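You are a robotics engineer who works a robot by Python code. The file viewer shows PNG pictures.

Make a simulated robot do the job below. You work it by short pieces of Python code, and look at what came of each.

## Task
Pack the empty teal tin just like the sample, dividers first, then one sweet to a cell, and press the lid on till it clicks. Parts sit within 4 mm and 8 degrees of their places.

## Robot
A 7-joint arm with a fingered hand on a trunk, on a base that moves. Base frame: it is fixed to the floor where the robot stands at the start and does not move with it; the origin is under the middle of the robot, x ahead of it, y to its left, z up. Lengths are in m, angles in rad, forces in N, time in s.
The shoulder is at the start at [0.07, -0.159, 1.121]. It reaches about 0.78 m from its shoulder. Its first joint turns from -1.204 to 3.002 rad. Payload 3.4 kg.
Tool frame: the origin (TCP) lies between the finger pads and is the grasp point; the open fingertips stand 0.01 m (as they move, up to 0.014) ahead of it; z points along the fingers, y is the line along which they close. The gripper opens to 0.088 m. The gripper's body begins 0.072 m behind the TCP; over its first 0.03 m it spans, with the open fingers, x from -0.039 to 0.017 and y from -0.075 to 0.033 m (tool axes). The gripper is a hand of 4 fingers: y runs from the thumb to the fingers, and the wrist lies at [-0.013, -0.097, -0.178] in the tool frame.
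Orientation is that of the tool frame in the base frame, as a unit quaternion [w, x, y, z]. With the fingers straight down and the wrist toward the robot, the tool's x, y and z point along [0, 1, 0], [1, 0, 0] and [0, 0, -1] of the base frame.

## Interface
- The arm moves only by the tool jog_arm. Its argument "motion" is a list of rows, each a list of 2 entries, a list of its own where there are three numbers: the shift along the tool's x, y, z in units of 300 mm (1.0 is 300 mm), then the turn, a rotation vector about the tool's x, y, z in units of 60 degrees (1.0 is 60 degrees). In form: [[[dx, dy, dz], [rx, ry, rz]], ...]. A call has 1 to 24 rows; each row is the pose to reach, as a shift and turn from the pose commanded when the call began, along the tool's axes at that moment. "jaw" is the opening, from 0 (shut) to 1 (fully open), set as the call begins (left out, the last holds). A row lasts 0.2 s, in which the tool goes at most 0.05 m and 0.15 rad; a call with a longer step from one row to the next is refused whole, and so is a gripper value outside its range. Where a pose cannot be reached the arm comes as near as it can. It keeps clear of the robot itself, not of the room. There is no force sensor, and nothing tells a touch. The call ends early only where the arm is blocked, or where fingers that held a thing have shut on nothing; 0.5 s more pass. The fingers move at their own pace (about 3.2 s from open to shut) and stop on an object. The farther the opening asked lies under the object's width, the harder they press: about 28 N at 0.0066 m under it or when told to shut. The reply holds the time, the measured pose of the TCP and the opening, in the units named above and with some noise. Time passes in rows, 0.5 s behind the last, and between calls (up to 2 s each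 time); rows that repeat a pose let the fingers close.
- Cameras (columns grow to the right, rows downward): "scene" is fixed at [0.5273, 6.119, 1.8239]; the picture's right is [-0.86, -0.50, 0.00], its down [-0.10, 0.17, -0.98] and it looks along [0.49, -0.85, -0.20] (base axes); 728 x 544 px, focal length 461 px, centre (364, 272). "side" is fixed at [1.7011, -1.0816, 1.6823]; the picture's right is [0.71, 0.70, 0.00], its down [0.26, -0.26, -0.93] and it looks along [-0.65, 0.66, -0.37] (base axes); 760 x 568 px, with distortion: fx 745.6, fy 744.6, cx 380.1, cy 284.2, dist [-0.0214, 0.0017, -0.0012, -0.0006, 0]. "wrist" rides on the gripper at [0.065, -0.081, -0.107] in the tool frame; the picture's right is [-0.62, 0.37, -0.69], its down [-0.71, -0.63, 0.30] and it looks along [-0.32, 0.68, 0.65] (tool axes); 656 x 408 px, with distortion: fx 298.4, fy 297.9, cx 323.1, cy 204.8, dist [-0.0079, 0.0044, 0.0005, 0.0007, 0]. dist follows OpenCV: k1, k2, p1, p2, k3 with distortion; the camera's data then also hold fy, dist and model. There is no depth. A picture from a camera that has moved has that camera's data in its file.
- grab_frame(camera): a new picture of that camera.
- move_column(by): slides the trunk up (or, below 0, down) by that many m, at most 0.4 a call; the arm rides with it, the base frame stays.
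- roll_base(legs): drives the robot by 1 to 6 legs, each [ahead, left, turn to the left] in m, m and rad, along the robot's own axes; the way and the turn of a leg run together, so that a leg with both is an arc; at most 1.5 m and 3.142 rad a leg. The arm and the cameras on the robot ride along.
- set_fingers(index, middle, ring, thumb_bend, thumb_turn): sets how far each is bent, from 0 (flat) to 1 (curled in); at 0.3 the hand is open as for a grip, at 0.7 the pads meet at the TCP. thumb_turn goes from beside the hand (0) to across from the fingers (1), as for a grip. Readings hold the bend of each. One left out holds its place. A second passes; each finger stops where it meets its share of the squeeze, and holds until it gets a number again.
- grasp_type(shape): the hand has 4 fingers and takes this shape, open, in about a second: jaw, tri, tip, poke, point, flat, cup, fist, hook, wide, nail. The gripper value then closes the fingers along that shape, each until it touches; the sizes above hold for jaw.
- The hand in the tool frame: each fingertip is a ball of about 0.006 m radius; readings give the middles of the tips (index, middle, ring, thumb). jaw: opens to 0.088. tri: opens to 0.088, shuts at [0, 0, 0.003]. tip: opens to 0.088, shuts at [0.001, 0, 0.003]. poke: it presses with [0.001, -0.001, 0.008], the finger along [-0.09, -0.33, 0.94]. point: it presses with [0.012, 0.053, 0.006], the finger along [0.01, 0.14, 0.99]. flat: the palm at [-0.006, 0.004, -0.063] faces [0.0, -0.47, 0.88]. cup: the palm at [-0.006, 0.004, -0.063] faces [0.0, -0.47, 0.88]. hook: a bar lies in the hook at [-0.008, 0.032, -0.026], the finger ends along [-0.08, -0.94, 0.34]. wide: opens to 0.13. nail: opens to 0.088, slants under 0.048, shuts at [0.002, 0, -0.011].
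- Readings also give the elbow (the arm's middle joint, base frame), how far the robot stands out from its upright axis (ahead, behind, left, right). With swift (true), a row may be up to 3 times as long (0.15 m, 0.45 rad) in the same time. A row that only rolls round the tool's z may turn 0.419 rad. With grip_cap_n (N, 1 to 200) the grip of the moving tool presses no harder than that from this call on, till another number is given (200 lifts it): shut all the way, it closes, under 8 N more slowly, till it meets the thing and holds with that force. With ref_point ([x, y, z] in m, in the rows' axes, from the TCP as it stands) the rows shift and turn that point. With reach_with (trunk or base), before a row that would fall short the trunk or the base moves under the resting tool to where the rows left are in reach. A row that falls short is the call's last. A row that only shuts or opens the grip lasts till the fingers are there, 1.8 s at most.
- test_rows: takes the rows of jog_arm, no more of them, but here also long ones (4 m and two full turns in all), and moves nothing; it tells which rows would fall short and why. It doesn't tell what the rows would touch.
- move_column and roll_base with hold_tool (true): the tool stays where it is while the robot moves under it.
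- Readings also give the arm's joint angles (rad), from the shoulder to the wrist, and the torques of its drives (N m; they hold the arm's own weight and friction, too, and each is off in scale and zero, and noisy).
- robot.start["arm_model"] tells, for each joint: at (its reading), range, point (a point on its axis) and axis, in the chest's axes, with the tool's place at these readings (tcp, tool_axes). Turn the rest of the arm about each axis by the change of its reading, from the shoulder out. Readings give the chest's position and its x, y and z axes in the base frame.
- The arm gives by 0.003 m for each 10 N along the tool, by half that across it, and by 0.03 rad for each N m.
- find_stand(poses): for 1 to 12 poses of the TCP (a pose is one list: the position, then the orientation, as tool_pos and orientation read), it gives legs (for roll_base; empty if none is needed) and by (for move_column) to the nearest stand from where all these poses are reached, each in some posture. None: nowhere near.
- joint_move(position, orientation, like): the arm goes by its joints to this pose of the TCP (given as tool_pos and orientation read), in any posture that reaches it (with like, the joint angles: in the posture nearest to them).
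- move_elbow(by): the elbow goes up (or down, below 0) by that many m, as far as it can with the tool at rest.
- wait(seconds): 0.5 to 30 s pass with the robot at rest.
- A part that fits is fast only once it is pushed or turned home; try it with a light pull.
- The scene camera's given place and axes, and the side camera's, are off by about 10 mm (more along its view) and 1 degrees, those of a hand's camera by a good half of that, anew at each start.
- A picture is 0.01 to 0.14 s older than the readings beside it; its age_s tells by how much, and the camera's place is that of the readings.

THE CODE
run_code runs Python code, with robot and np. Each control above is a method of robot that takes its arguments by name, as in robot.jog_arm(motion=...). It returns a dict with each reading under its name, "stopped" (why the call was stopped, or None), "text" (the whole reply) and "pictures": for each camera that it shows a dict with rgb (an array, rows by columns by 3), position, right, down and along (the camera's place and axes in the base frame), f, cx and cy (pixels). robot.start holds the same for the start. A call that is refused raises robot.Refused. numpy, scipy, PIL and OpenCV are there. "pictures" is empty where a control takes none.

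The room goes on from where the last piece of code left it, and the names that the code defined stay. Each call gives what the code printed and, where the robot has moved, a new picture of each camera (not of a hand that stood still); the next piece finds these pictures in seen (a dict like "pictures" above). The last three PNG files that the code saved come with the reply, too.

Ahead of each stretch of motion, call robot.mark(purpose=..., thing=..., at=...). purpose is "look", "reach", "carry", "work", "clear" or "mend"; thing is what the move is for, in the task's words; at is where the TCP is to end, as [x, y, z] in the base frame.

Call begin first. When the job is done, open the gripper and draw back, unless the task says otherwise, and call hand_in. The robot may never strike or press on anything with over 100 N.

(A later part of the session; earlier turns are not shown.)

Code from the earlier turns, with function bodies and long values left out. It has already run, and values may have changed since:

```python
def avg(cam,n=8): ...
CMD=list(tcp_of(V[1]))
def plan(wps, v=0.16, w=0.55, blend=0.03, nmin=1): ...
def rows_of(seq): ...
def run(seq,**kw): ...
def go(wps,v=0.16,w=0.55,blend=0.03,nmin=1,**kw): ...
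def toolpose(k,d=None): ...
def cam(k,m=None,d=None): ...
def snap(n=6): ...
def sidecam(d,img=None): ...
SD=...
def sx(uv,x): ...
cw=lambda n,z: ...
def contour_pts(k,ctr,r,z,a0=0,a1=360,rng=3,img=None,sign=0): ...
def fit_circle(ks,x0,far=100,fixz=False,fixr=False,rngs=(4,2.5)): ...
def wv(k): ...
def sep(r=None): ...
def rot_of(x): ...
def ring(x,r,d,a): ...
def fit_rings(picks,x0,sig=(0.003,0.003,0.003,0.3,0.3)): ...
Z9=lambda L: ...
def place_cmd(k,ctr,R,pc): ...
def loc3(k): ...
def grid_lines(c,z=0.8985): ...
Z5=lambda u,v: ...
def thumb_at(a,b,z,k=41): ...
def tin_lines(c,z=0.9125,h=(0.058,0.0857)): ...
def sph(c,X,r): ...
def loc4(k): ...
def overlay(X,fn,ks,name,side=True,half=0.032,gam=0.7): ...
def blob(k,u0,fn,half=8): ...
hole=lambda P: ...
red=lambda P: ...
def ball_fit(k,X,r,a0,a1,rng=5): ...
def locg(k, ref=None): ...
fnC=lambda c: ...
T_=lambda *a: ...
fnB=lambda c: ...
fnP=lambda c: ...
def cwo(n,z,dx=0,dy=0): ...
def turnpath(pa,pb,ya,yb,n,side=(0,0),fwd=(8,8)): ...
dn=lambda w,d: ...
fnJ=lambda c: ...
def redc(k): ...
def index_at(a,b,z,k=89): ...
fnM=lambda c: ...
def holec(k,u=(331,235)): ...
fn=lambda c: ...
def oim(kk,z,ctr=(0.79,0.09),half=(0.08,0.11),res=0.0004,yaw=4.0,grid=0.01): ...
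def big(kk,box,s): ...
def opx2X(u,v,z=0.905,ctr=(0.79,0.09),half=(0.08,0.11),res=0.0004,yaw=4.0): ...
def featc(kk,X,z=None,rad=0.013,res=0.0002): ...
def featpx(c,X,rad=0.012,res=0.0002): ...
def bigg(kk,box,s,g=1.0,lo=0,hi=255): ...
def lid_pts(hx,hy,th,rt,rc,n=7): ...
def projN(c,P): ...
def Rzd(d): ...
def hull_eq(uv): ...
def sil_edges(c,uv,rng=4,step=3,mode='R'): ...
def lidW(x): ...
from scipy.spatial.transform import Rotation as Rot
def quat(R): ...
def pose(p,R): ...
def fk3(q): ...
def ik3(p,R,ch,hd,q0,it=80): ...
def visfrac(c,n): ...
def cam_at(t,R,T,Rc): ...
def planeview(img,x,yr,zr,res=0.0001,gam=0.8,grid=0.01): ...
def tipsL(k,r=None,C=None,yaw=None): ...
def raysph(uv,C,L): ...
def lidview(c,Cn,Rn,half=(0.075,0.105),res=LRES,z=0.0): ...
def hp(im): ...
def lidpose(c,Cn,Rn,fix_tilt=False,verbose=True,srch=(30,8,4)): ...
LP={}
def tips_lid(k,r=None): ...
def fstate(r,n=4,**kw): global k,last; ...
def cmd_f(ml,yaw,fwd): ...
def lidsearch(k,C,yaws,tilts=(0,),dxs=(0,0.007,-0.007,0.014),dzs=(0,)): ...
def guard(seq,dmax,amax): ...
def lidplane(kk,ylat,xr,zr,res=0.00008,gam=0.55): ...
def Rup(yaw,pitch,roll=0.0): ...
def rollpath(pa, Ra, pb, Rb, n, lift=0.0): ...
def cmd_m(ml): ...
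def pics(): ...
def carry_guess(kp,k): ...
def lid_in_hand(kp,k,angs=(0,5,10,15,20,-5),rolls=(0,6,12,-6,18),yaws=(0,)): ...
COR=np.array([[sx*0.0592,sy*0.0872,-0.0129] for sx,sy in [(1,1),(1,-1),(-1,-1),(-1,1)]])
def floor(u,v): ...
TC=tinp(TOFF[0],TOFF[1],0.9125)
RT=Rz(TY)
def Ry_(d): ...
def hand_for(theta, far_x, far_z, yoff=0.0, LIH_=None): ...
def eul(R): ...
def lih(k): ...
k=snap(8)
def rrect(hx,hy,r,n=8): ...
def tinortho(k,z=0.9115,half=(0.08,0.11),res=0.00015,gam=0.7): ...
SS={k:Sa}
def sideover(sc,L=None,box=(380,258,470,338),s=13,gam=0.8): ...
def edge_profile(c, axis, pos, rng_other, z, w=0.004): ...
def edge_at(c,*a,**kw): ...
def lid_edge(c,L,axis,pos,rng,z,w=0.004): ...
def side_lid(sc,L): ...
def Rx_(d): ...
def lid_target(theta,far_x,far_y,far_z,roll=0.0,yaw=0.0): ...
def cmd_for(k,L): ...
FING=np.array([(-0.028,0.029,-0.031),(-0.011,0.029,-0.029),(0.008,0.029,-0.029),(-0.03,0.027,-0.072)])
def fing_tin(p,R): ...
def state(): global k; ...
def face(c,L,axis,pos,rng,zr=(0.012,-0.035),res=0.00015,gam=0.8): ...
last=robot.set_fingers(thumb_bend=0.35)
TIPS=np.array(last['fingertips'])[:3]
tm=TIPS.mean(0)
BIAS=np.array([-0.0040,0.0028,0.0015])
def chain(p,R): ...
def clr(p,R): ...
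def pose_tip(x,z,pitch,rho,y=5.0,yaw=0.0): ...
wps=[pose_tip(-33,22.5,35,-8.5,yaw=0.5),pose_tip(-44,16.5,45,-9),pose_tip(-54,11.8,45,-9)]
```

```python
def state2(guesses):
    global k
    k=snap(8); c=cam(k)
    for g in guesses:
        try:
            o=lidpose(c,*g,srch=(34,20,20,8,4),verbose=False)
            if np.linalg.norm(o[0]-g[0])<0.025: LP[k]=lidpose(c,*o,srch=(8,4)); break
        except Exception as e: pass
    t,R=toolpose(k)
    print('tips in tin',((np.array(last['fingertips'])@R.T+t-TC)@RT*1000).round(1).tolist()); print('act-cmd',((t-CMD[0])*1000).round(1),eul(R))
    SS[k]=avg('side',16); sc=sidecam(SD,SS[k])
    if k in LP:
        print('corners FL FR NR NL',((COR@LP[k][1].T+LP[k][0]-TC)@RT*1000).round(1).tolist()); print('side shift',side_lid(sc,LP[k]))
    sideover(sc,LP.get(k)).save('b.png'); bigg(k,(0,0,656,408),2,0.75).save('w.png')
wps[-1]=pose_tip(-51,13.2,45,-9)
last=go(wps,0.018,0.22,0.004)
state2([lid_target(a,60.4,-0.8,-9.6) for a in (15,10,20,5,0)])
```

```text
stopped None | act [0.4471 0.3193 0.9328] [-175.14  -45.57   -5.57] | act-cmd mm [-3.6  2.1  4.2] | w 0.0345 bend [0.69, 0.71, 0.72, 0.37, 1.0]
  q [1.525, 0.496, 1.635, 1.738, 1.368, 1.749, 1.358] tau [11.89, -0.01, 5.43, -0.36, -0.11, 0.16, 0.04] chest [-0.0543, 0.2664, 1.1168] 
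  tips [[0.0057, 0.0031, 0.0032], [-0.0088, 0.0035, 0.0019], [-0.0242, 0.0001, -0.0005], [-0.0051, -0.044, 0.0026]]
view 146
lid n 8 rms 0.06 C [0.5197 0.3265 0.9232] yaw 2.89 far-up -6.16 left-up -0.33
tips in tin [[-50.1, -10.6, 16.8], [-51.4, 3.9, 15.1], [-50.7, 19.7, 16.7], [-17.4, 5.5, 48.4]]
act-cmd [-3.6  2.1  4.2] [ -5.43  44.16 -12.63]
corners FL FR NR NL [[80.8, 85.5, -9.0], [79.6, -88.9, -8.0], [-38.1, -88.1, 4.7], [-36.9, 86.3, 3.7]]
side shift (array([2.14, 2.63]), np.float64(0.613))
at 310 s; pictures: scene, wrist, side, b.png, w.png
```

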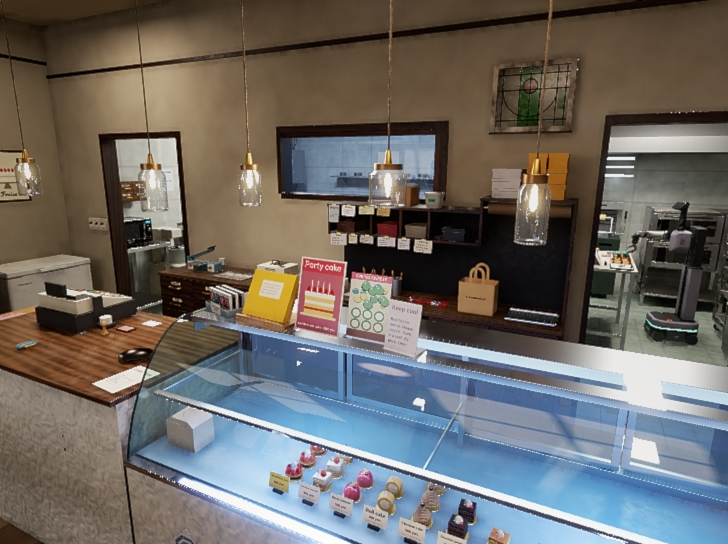

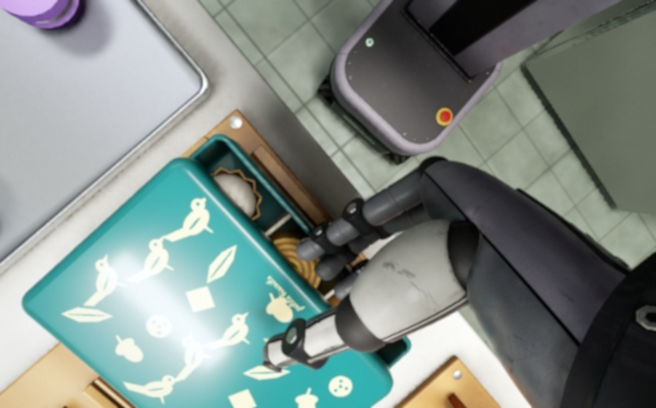

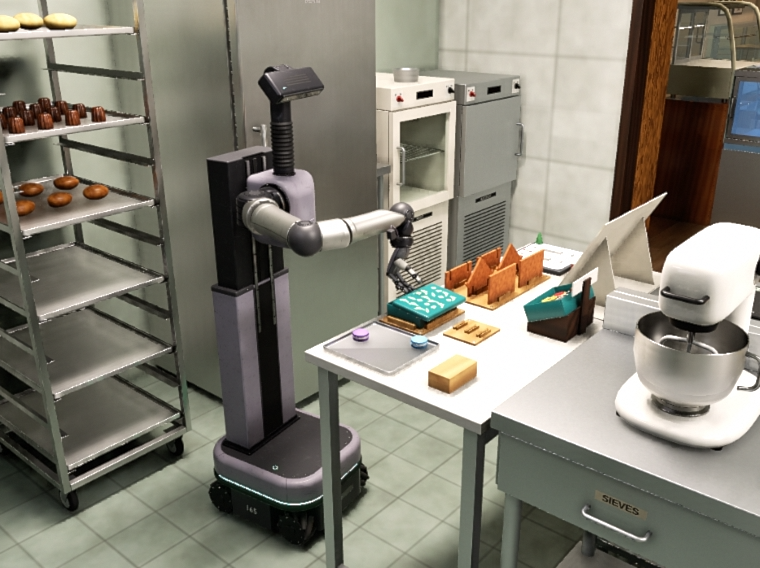

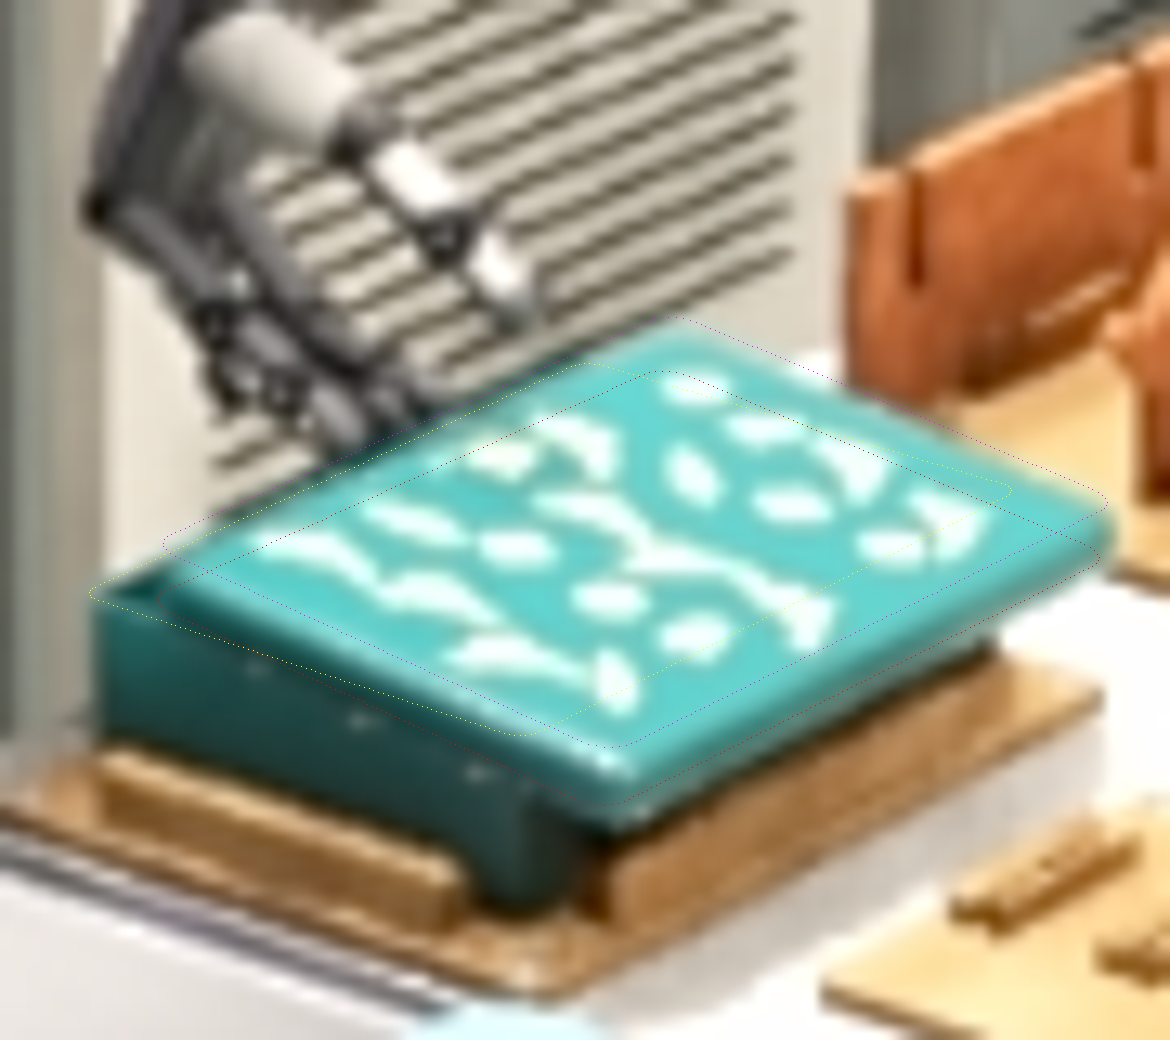

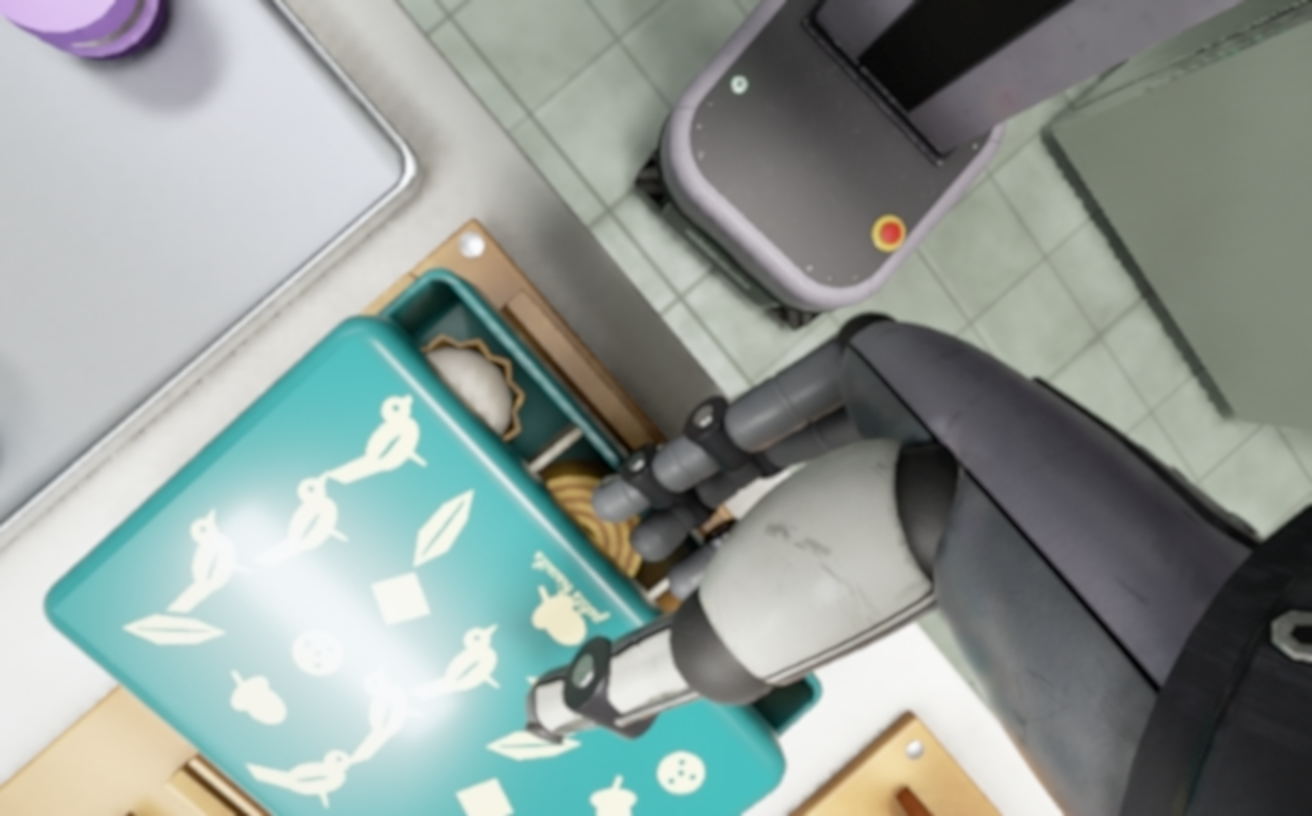

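```python
tm=np.array([-0.009,0.072,-0.012])
ph,Rh=pose_tip(95,24,55,0,y=0)
print(ph,CMD[0])
robot.mark(purpose='mend',thing='lid',at=ph.round(4).tolist())
last=go([(CMD[0]+[0.008,0,0.028],CMD[1])],0.1,0.4,0.01)
Rm=Rot.from_rotvec(Rot.from_matrix(Rh@CMD[1].T).as_rotvec()*0.3).as_matrix()@CMD[1]
pm=CMD[0]*0.7+ph*0.3; pm[2]=max(ph[2],CMD[0][2])+0.016
last=go([(pm,Rm),(ph,Rh)],0.085,0.4,0.03,jaw=1.0)
print(last['shape'])
state2([LP[146]])
```

```text
[0.6621 0.3239 0.9665] [0.4507 0.3172 0.9286]
stopped None | act [0.4545 0.3206 0.9585] [-175.15  -45.67   -5.58] | act-cmd mm [-4.2  3.4  1.9] | w 0.0345 bend [0.69, 0.71, 0.72, 0.37, 1.0]
  q [1.59, 0.489, 1.625, 1.705, 1.422, 1.756, 1.333] tau [12.39, -0.07, 5.45, -0.61, -0.11, 0.15, 0.03] chest [-0.0547, 0.2665, 1.1208] 
  tips [[0.0057, 0.0031, 0.0032], [-0.0088, 0.0035, 0.0019], [-0.0242, 0.0001, -0.0005], [-0.0051, -0.044, 0.0026]]
would fall short: row 12, 13, 14, 15 (row 12: the arm is stretched; short by 0.017 m and 0.017 rad; no clear posture reaches the last pose from here; it does with the base 0.1 m ahead and 0.0 to the left; it does with the tool turned by [0.035, -0.524, 0.0] rad about the base axes; with reach_with the robot looks for a place from which the rows are in reach)
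fingertips at the last pose, as now bent (base frame): [[0.657, 0.321, 0.963], [0.655, 0.336, 0.965], [0.656, 0.351, 0.968], [0.695, 0.334, 0.993]]
Traceback (most recent call last):
  File "code222", line 9, in <module>
    last=go([(pm,Rm),(ph,Rh)],0.085,0.4,0.03,jaw=1.0)
  File "code10", line 46, in go
    if not t.startswith('every row is in reach'): print(t);raise RuntimeError('reach')
                                                           ^^^^^^^^^^^^^^^^^^^^^^^^^^^
RuntimeError: reach
at 312 s; pictures: scene, wrist, side
```

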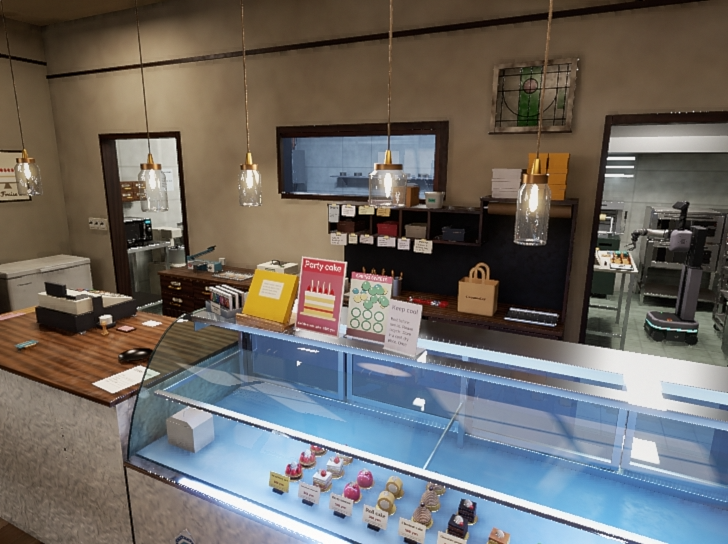

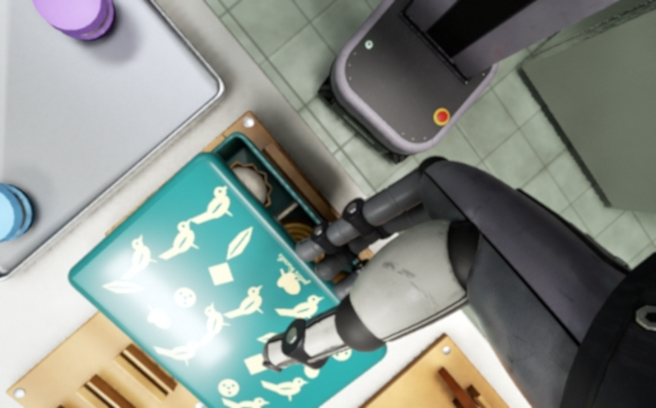

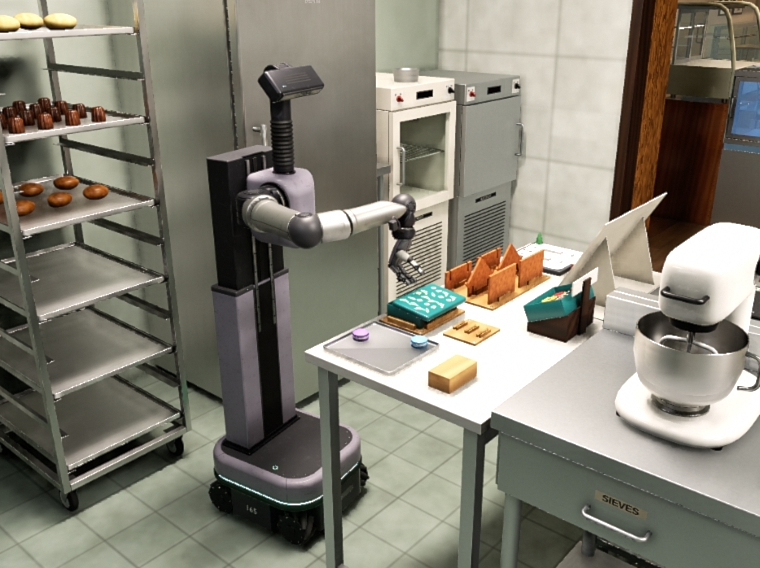

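```python
q0=np.array(last['joint angles']); c2=np.array(last['chest position'])+[0.118,0,0]
for pt in (45,50,55,60):
    for nm,(x,z) in dict(hover=(95,24),down=(95,-4),end=(66,-4),press=(0,6)).items():
        q,e=ik3(*pose_tip(x,z,pt,0,y=0),c2,0.207,q0); print(pt,nm,q.round(2),round(e,4))
```

```text
45 hover [1.6  0.45 1.69 1.35 1.45 1.63 1.03] 0.0
45 down [1.55 0.46 1.67 1.36 1.42 1.59 1.04] 0.0
45 end [1.55 0.52 1.67 1.52 1.42 1.6  1.14] 0.0
45 press [1.55 0.61 1.69 1.83 1.45 1.65 1.35] 0.0
50 hover [1.6  0.4  1.69 1.22 1.51 1.67 0.96] 0.0
50 down [1.55 0.41 1.67 1.23 1.48 1.62 0.97] 0.0
50 end [1.54 0.48 1.68 1.41 1.48 1.64 1.08] 0.0
50 press [1.54 0.58 1.7  1.74 1.52 1.67 1.29] 0.0
55 hover [1.6  0.34 1.69 1.08 1.56 1.72 0.89] 0.0
55 down [1.55 0.35 1.67 1.09 1.54 1.67 0.89] 0.0
55 end [1.54 0.43 1.68 1.29 1.55 1.67 1.01] 0.0
55 press [1.53 0.56 1.71 1.64 1.58 1.7  1.24] 0.0
60 hover [1.6  0.27 1.69 0.91 1.6  1.77 0.8 ] 0.0
60 down [1.55 0.28 1.67 0.92 1.59 1.72 0.8 ] 0.0
60 end [1.54 0.38 1.68 1.16 1.6  1.72 0.94] 0.0
60 press [1.52 0.52 1.72 1.55 1.64 1.74 1.18] 0.0
at 312 s; pictures: none, as the robot has not moved
```

```python
c0=np.array(last['chest position']); h0=last['robot x, y, heading'][2]
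r=robot.roll_base(legs=[[0.1*np.cos(0.207),-0.1*np.sin(0.207),0]]); print(r['stopped'],r['chest position'],r['robot x, y, heading'],r['tool_pos']); last=r
c1=np.array(r['chest position']); M=Rzd(np.degrees(r['robot x, y, heading'][2]-h0))
CMD[0]=np.r_[c1[:2],0]+M@(CMD[0]-np.r_[c0[:2],0]); CMD[1]=M@CMD[1]; ch=c1; hd=r['robot x, y, heading'][2]
print(np.array(r['tool_pos'])-CMD[0])
assert r['stopped'] is None
Rm=Rot.from_rotvec(Rot.from_matrix(Rh@CMD[1].T).as_rotvec()*0.3).as_matrix()@CMD[1]
pm=CMD[0]*0.7+ph*0.3; pm[2]=ph[2]+0.010
last=go([(pm,Rm),(ph,Rh)],0.06,0.3,0.03,jaw=1.0)
print(last['shape'])
state2([LP[146]])
```

```text
None [0.0475, 0.266, 1.1211] [0.045, 0.2671, 0.211] [0.5556, 0.3211, 0.9554]
[-0.0051  0.0023 -0.0012]
stopped None | act [0.6583 0.3252 0.9672] [-175.93  -35.      2.17] | act-cmd mm [-3.8  1.3  0.7] | w 0.1297 bend [0.13, 0.15, 0.12, 0.0, 1.0]
  q [1.606, 0.295, 1.682, 0.977, 1.555, 1.716, 0.838] tau [15.26, -0.85, 4.58, -0.77, 0.04, 0.15, -0.02] chest [0.0486, 0.2668, 1.1204] 
  tips [[0.0055, 0.0696, -0.0122], [-0.0095, 0.0709, -0.0126], [-0.023, 0.0711, -0.0156], [0.0004, -0.0713, -0.0132]]
wide
view 147
lid n 15 rms 0.097 C [0.5107 0.326  0.9224] yaw 3.32 far-up -5.13 left-up 0.06
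tips in tin [[97.0, -16.1, 24.7], [95.7, -1.1, 24.3], [93.8, 12.4, 26.6], [211.8, -10.7, 106.5]]
act-cmd [-3.8  1.3  0.7] [ 3.09 54.94 -0.29]
corners FL FR NR NL [[71.5, 86.1, -8.1], [71.5, -88.3, -8.3], [-46.4, -88.4, 2.3], [-46.4, 86.0, 2.5]]
side shift (array([-0.92,  1.12]), np.float64(0.513))
at 317 s; pictures: scene, wrist, side, b.png, w.png
```

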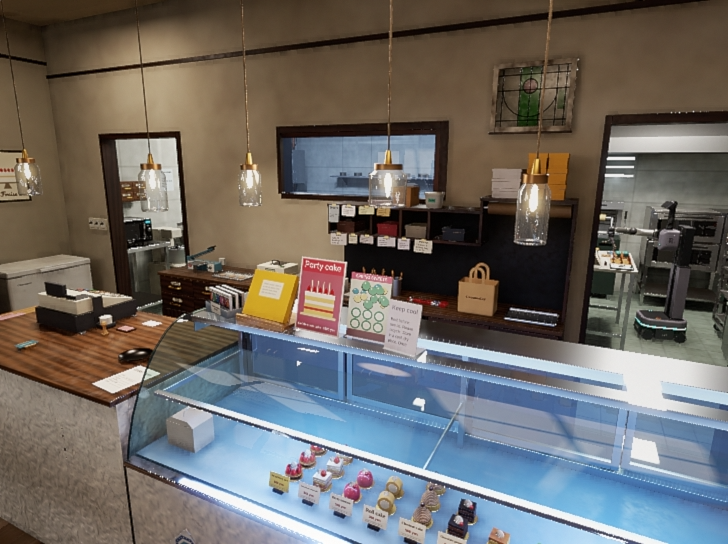

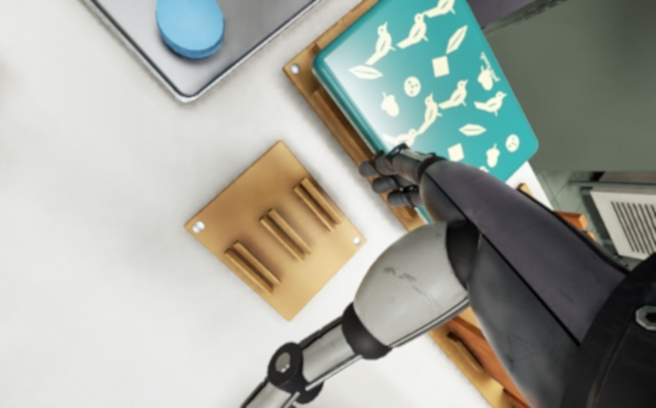

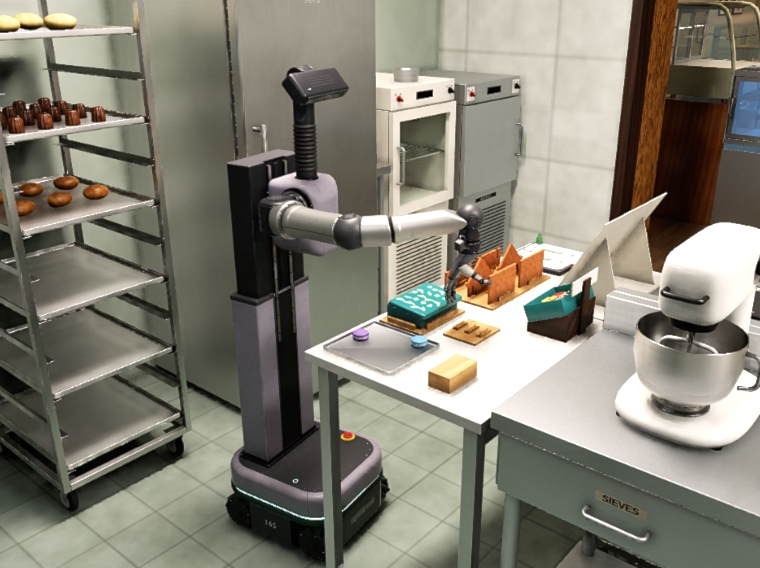

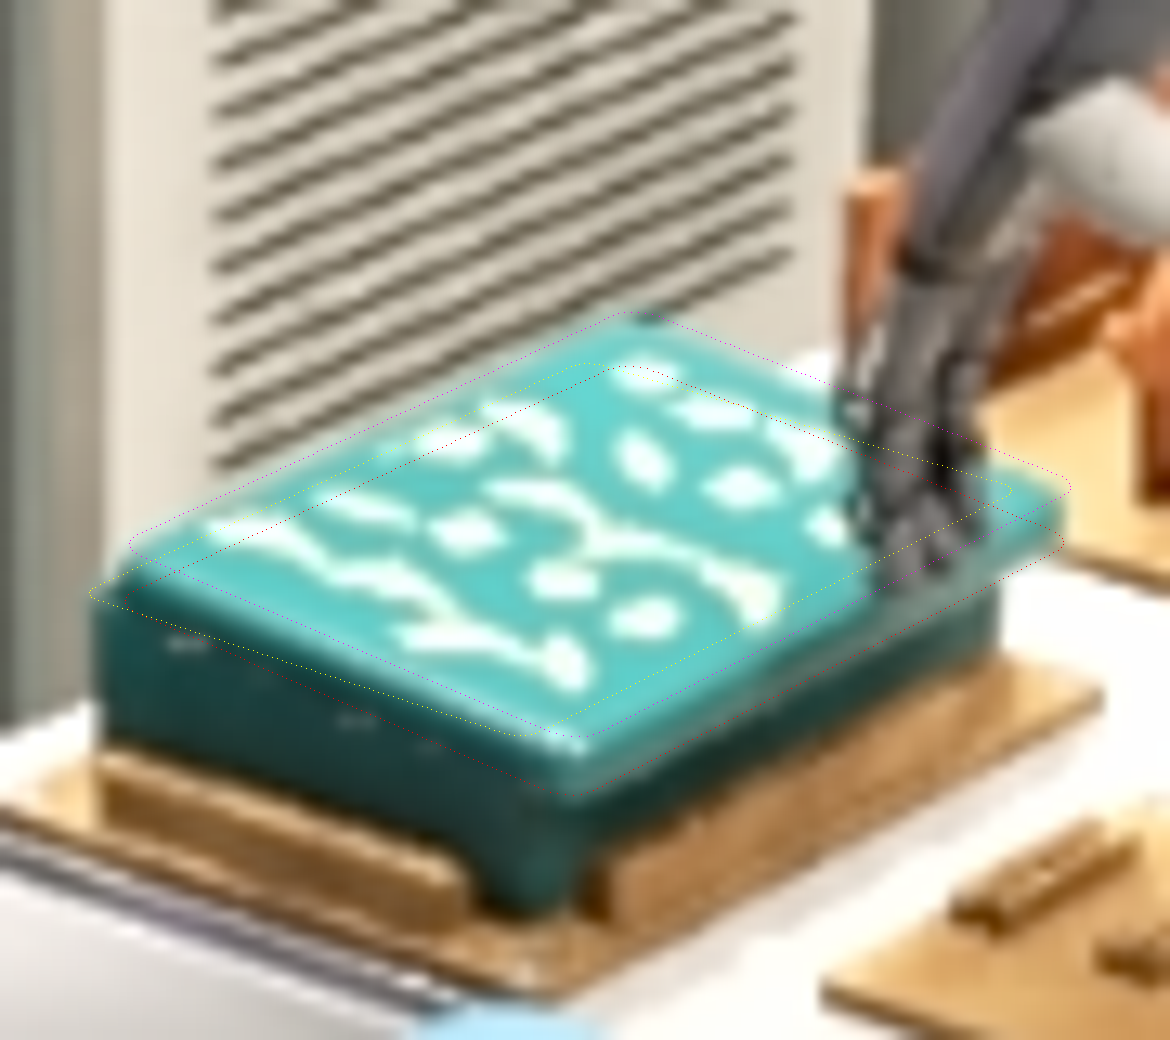

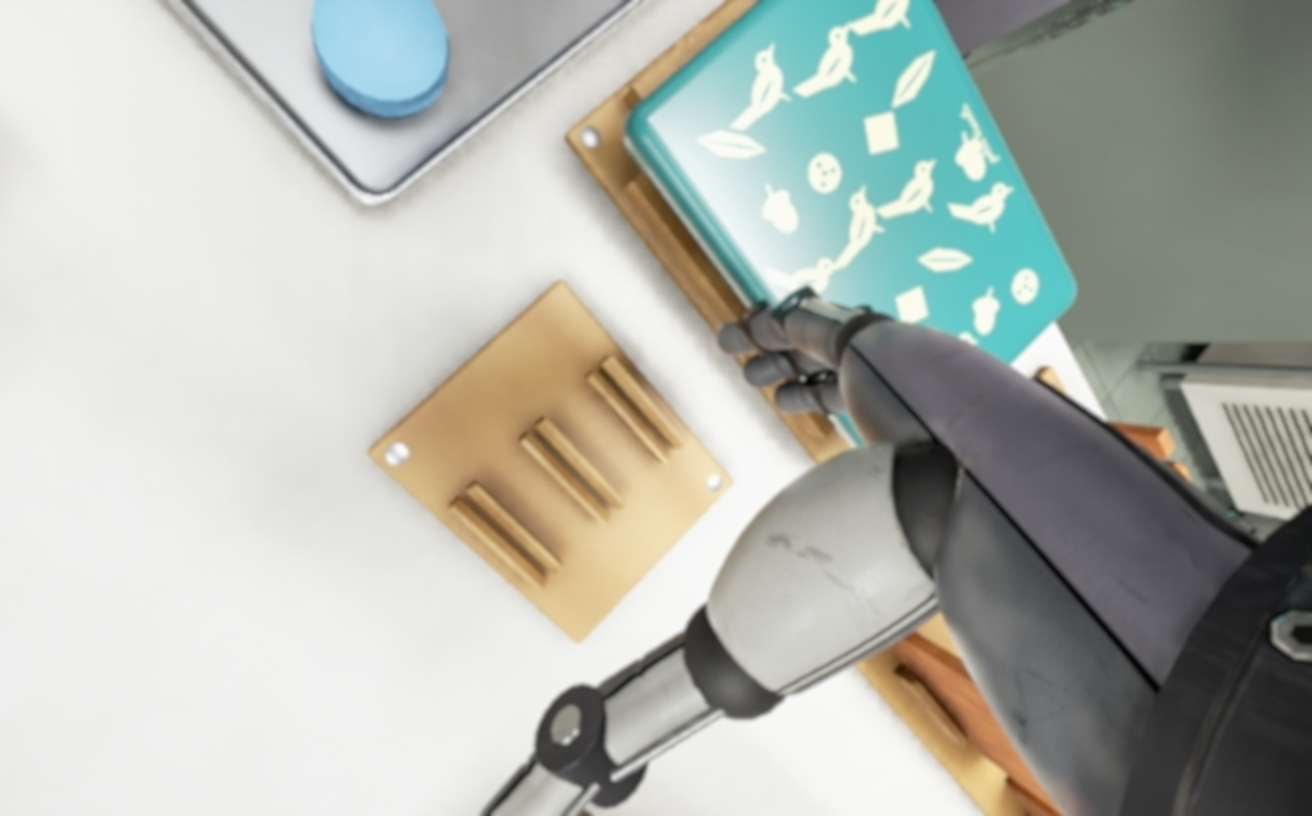

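```python
TIPS=np.array(last['fingertips'])[:3]; tm=TIPS.mean(0); BIAS=toolpose(k)[0]-CMD[0]
wps=[pose_tip(85,0,55,-3,y=-1,yaw=-5),pose_tip(64.5,-1,55,-3,y=-1,yaw=-5)]
for p,R in wps: print(((TIPS@R.T+p+BIAS-TC)@RT*1000).round(1).tolist())
robot.mark(purpose='mend',thing='lid',at=wps[-1][0].round(4).tolist())
s1=plan(wps[:1],0.04,0.3,0.003); keep=[CMD[0].copy(),CMD[1].copy()]; CMD[0],CMD[1]=wps[0]; s2=plan(wps[1:],0.014,0.3,0.003); CMD[0],CMD[1]=keep
tt=robot.test_rows(motion=rows_of(s1+s2))['text']; print(tt); assert tt.startswith('every row')
last=run(s1+s2)
state2([lid_target(0,60,-1,-9),lid_target(5,60,-1,-9)])
```

```text
[[85.2, -15.6, 0.3], [85.2, -0.6, -0.9], [84.5, 13.1, 0.7]]
[[64.7, -15.6, -0.7], [64.7, -0.6, -1.9], [64.0, 13.1, -0.3]]
every row is in reach
fingertips at the last pose, as now bent (base frame): [[0.561, 0.315, 0.909], [0.561, 0.329, 0.908], [0.559, 0.343, 0.91], [0.676, 0.321, 0.991]]
stopped None | act [0.6306 0.32   0.9449] [177.25 -34.45  -4.3 ] | act-cmd mm [0.1 1.6 4.3] | w 0.1289 bend [0.14, 0.18, 0.12, 0.0, 1.0]
  q [1.571, 0.361, 1.655, 1.168, 1.55, 1.71, 1.056] tau [7.38, -2.7, 1.87, 1.11, 1.59, 1.08, 0.0] chest [0.0488, 0.2646, 1.1214] 
  tips [[0.0055, 0.0696, -0.0122], [-0.0094, 0.0677, -0.0088], [-0.0232, 0.0714, -0.0137], [0.0021, -0.0709, -0.0132]]
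view 148
lid n 15 rms 0.083 C [0.4987 0.3258 0.9197] yaw 2.99 far-up -1.09 left-up 0.08
tips in tin [[68.4, -14.7, 3.2], [73.4, -0.3, 0.8], [68.9, 14.0, 2.0], [183.7, -18.7, 83.5]]
act-cmd [0.1 1.6 4.3] [-6.24 55.31 -4.82]
corners FL FR NR NL [[61.1, 86.2, -6.7], [60.2, -88.2, -6.9], [-58.2, -87.6, -4.7], [-57.3, 86.8, -4.4]]
side shift (array([-1.8,  1.2]), np.float64(0.451))
at 320 s; pictures: scene, wrist, side, b.png, w.png
```

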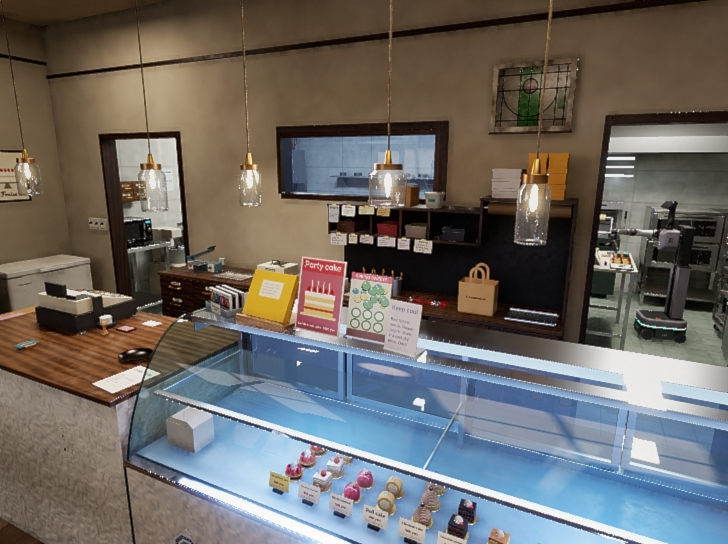

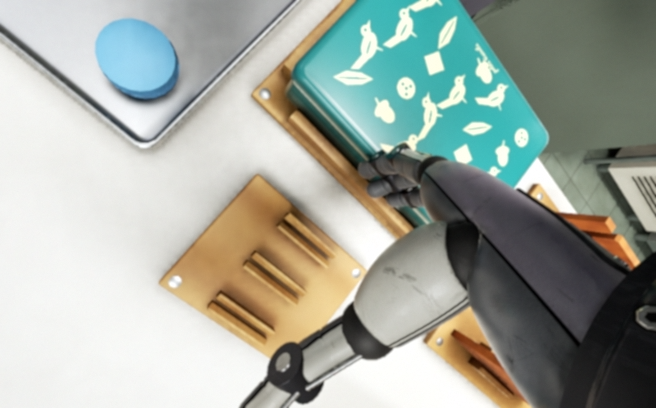

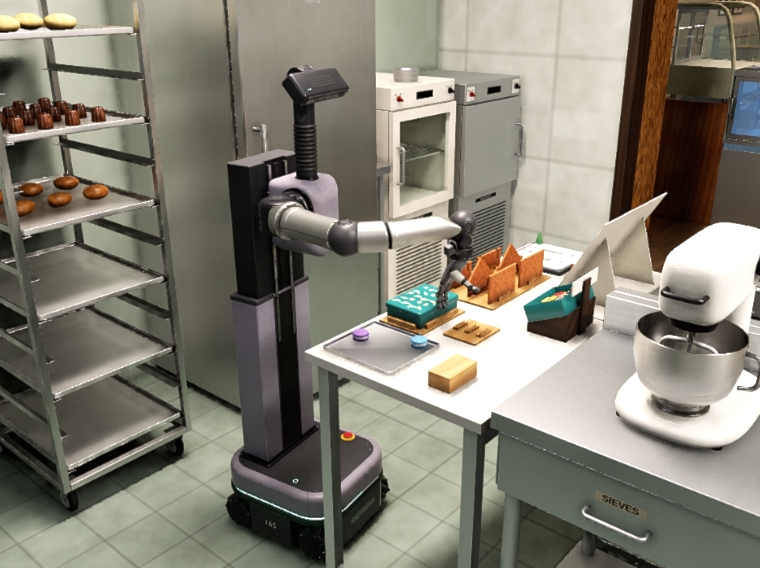

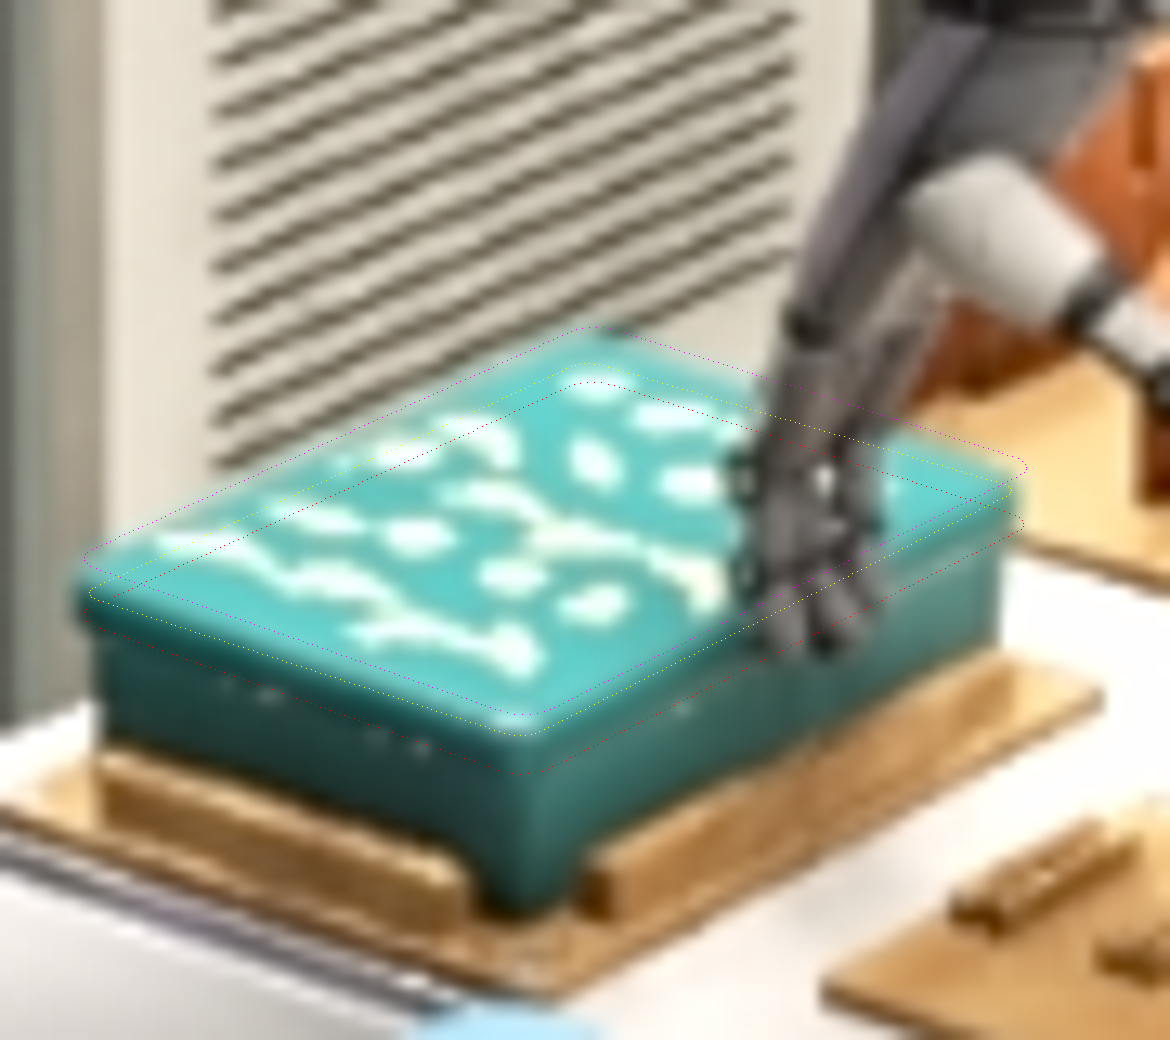

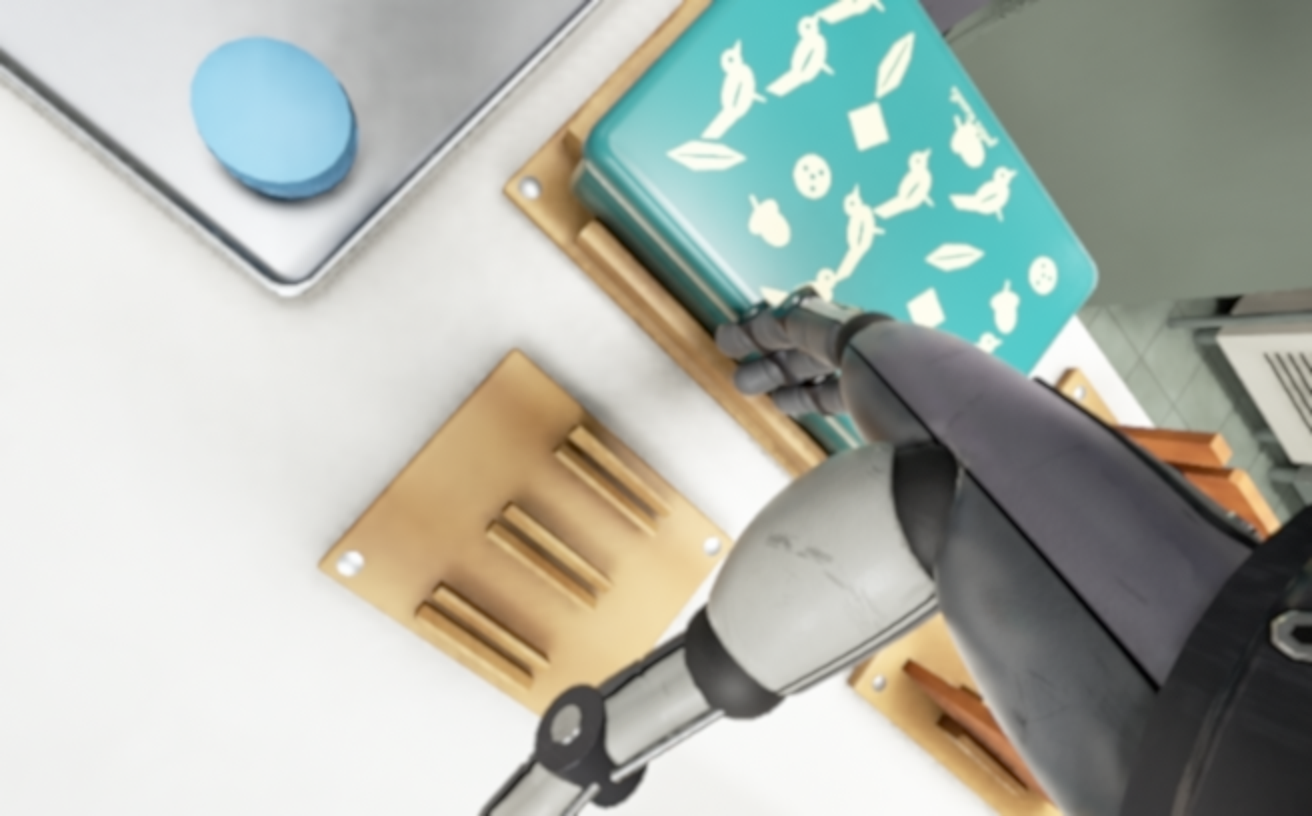

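```python
wps=[pose_tip(71,8,55,-3,y=-1,yaw=-5),pose_tip(64,22,55,-3,y=-1,yaw=-5),pose_tip(0.5,19,55,-3,y=-1,yaw=-5)]
robot.mark(purpose='reach',thing='lid',at=wps[-1][0].round(4).tolist())
last=go(wps,0.06,0.3,0.006)
state2([LP[148]])
```

```text
t: 323.6
tool_pos: [0.6149, 0.3146, 0.975]
orientation: [0.221, -0.638, 0.694, -0.249]
gripper_width: 0.1256
shape: wide
bend: [0.14, 0.15, 0.11, 0.0, 1.0]
fingertips: [[0.0059, 0.0689, -0.0105], [-0.0085, 0.0706, -0.0095], [-0.022, 0.072, -0.0151], [-0.0001, -0.0691, -0.0108]]
joint angles: [1.606, 0.461, 1.7, 1.386, 1.532, 1.717, 1.22]
joint torques: [1.74, -5.94, -0.6, 5.69, 6.19, 3.56, 0.14]
elbow: [0.4266, 0.0837, 1.133]
joints allow a turn about the tool's z of: [1.745, -6.283]
trunk travel left (down, up): [-0.744, 0.096]
robot x, y, heading: [0.0451, 0.2671, 0.211]
stands out: [0.62, 0.246, 0.252, 0.328]
chest position: [0.0534, 0.2661, 1.1202]
chest axes: [[0.9779, 0.2089, -0.0062], [-0.2089, 0.9779, 0.0017], [0.0064, -0.0003, 1.0]]
stopped in row 9: the arm was blocked; the commanded pose is now the measured one
stopped stopped in row 9: the arm was blocked; the commanded pose is now the measured one | act [0.6152 0.3151 0.9777] [173.64 -38.75  -4.68] | act-cmd mm [48.7  0.4 17.1] | w 0.1256 bend [0.14, 0.15, 0.11, 0.0, 1.0]
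  q [1.606, 0.461, 1.7, 1.386, 1.532, 1.717, 1.22] tau [1.74, -5.94, -0.6, 5.69, 6.19, 3.56, 0.14] chest [0.0534, 0.2661, 1.1202] 
  tips [[0.0059, 0.0689, -0.0105], [-0.0085, 0.0706, -0.0095], [-0.022, 0.072, -0.0151], [-0.0001, -0.0691, -0.0108]]
view 149
tips in tin [[56.9, -15.7, 30.1], [58.3, -1.4, 28.1], [55.7, 12.7, 31.4], [163.9, -24.1, 117.1]]
act-cmd [48.7  0.4 17.1] [-5.8  51.01 -1.08]
at 324 s; pictures: scene, wrist, side, b.png, w.png
```

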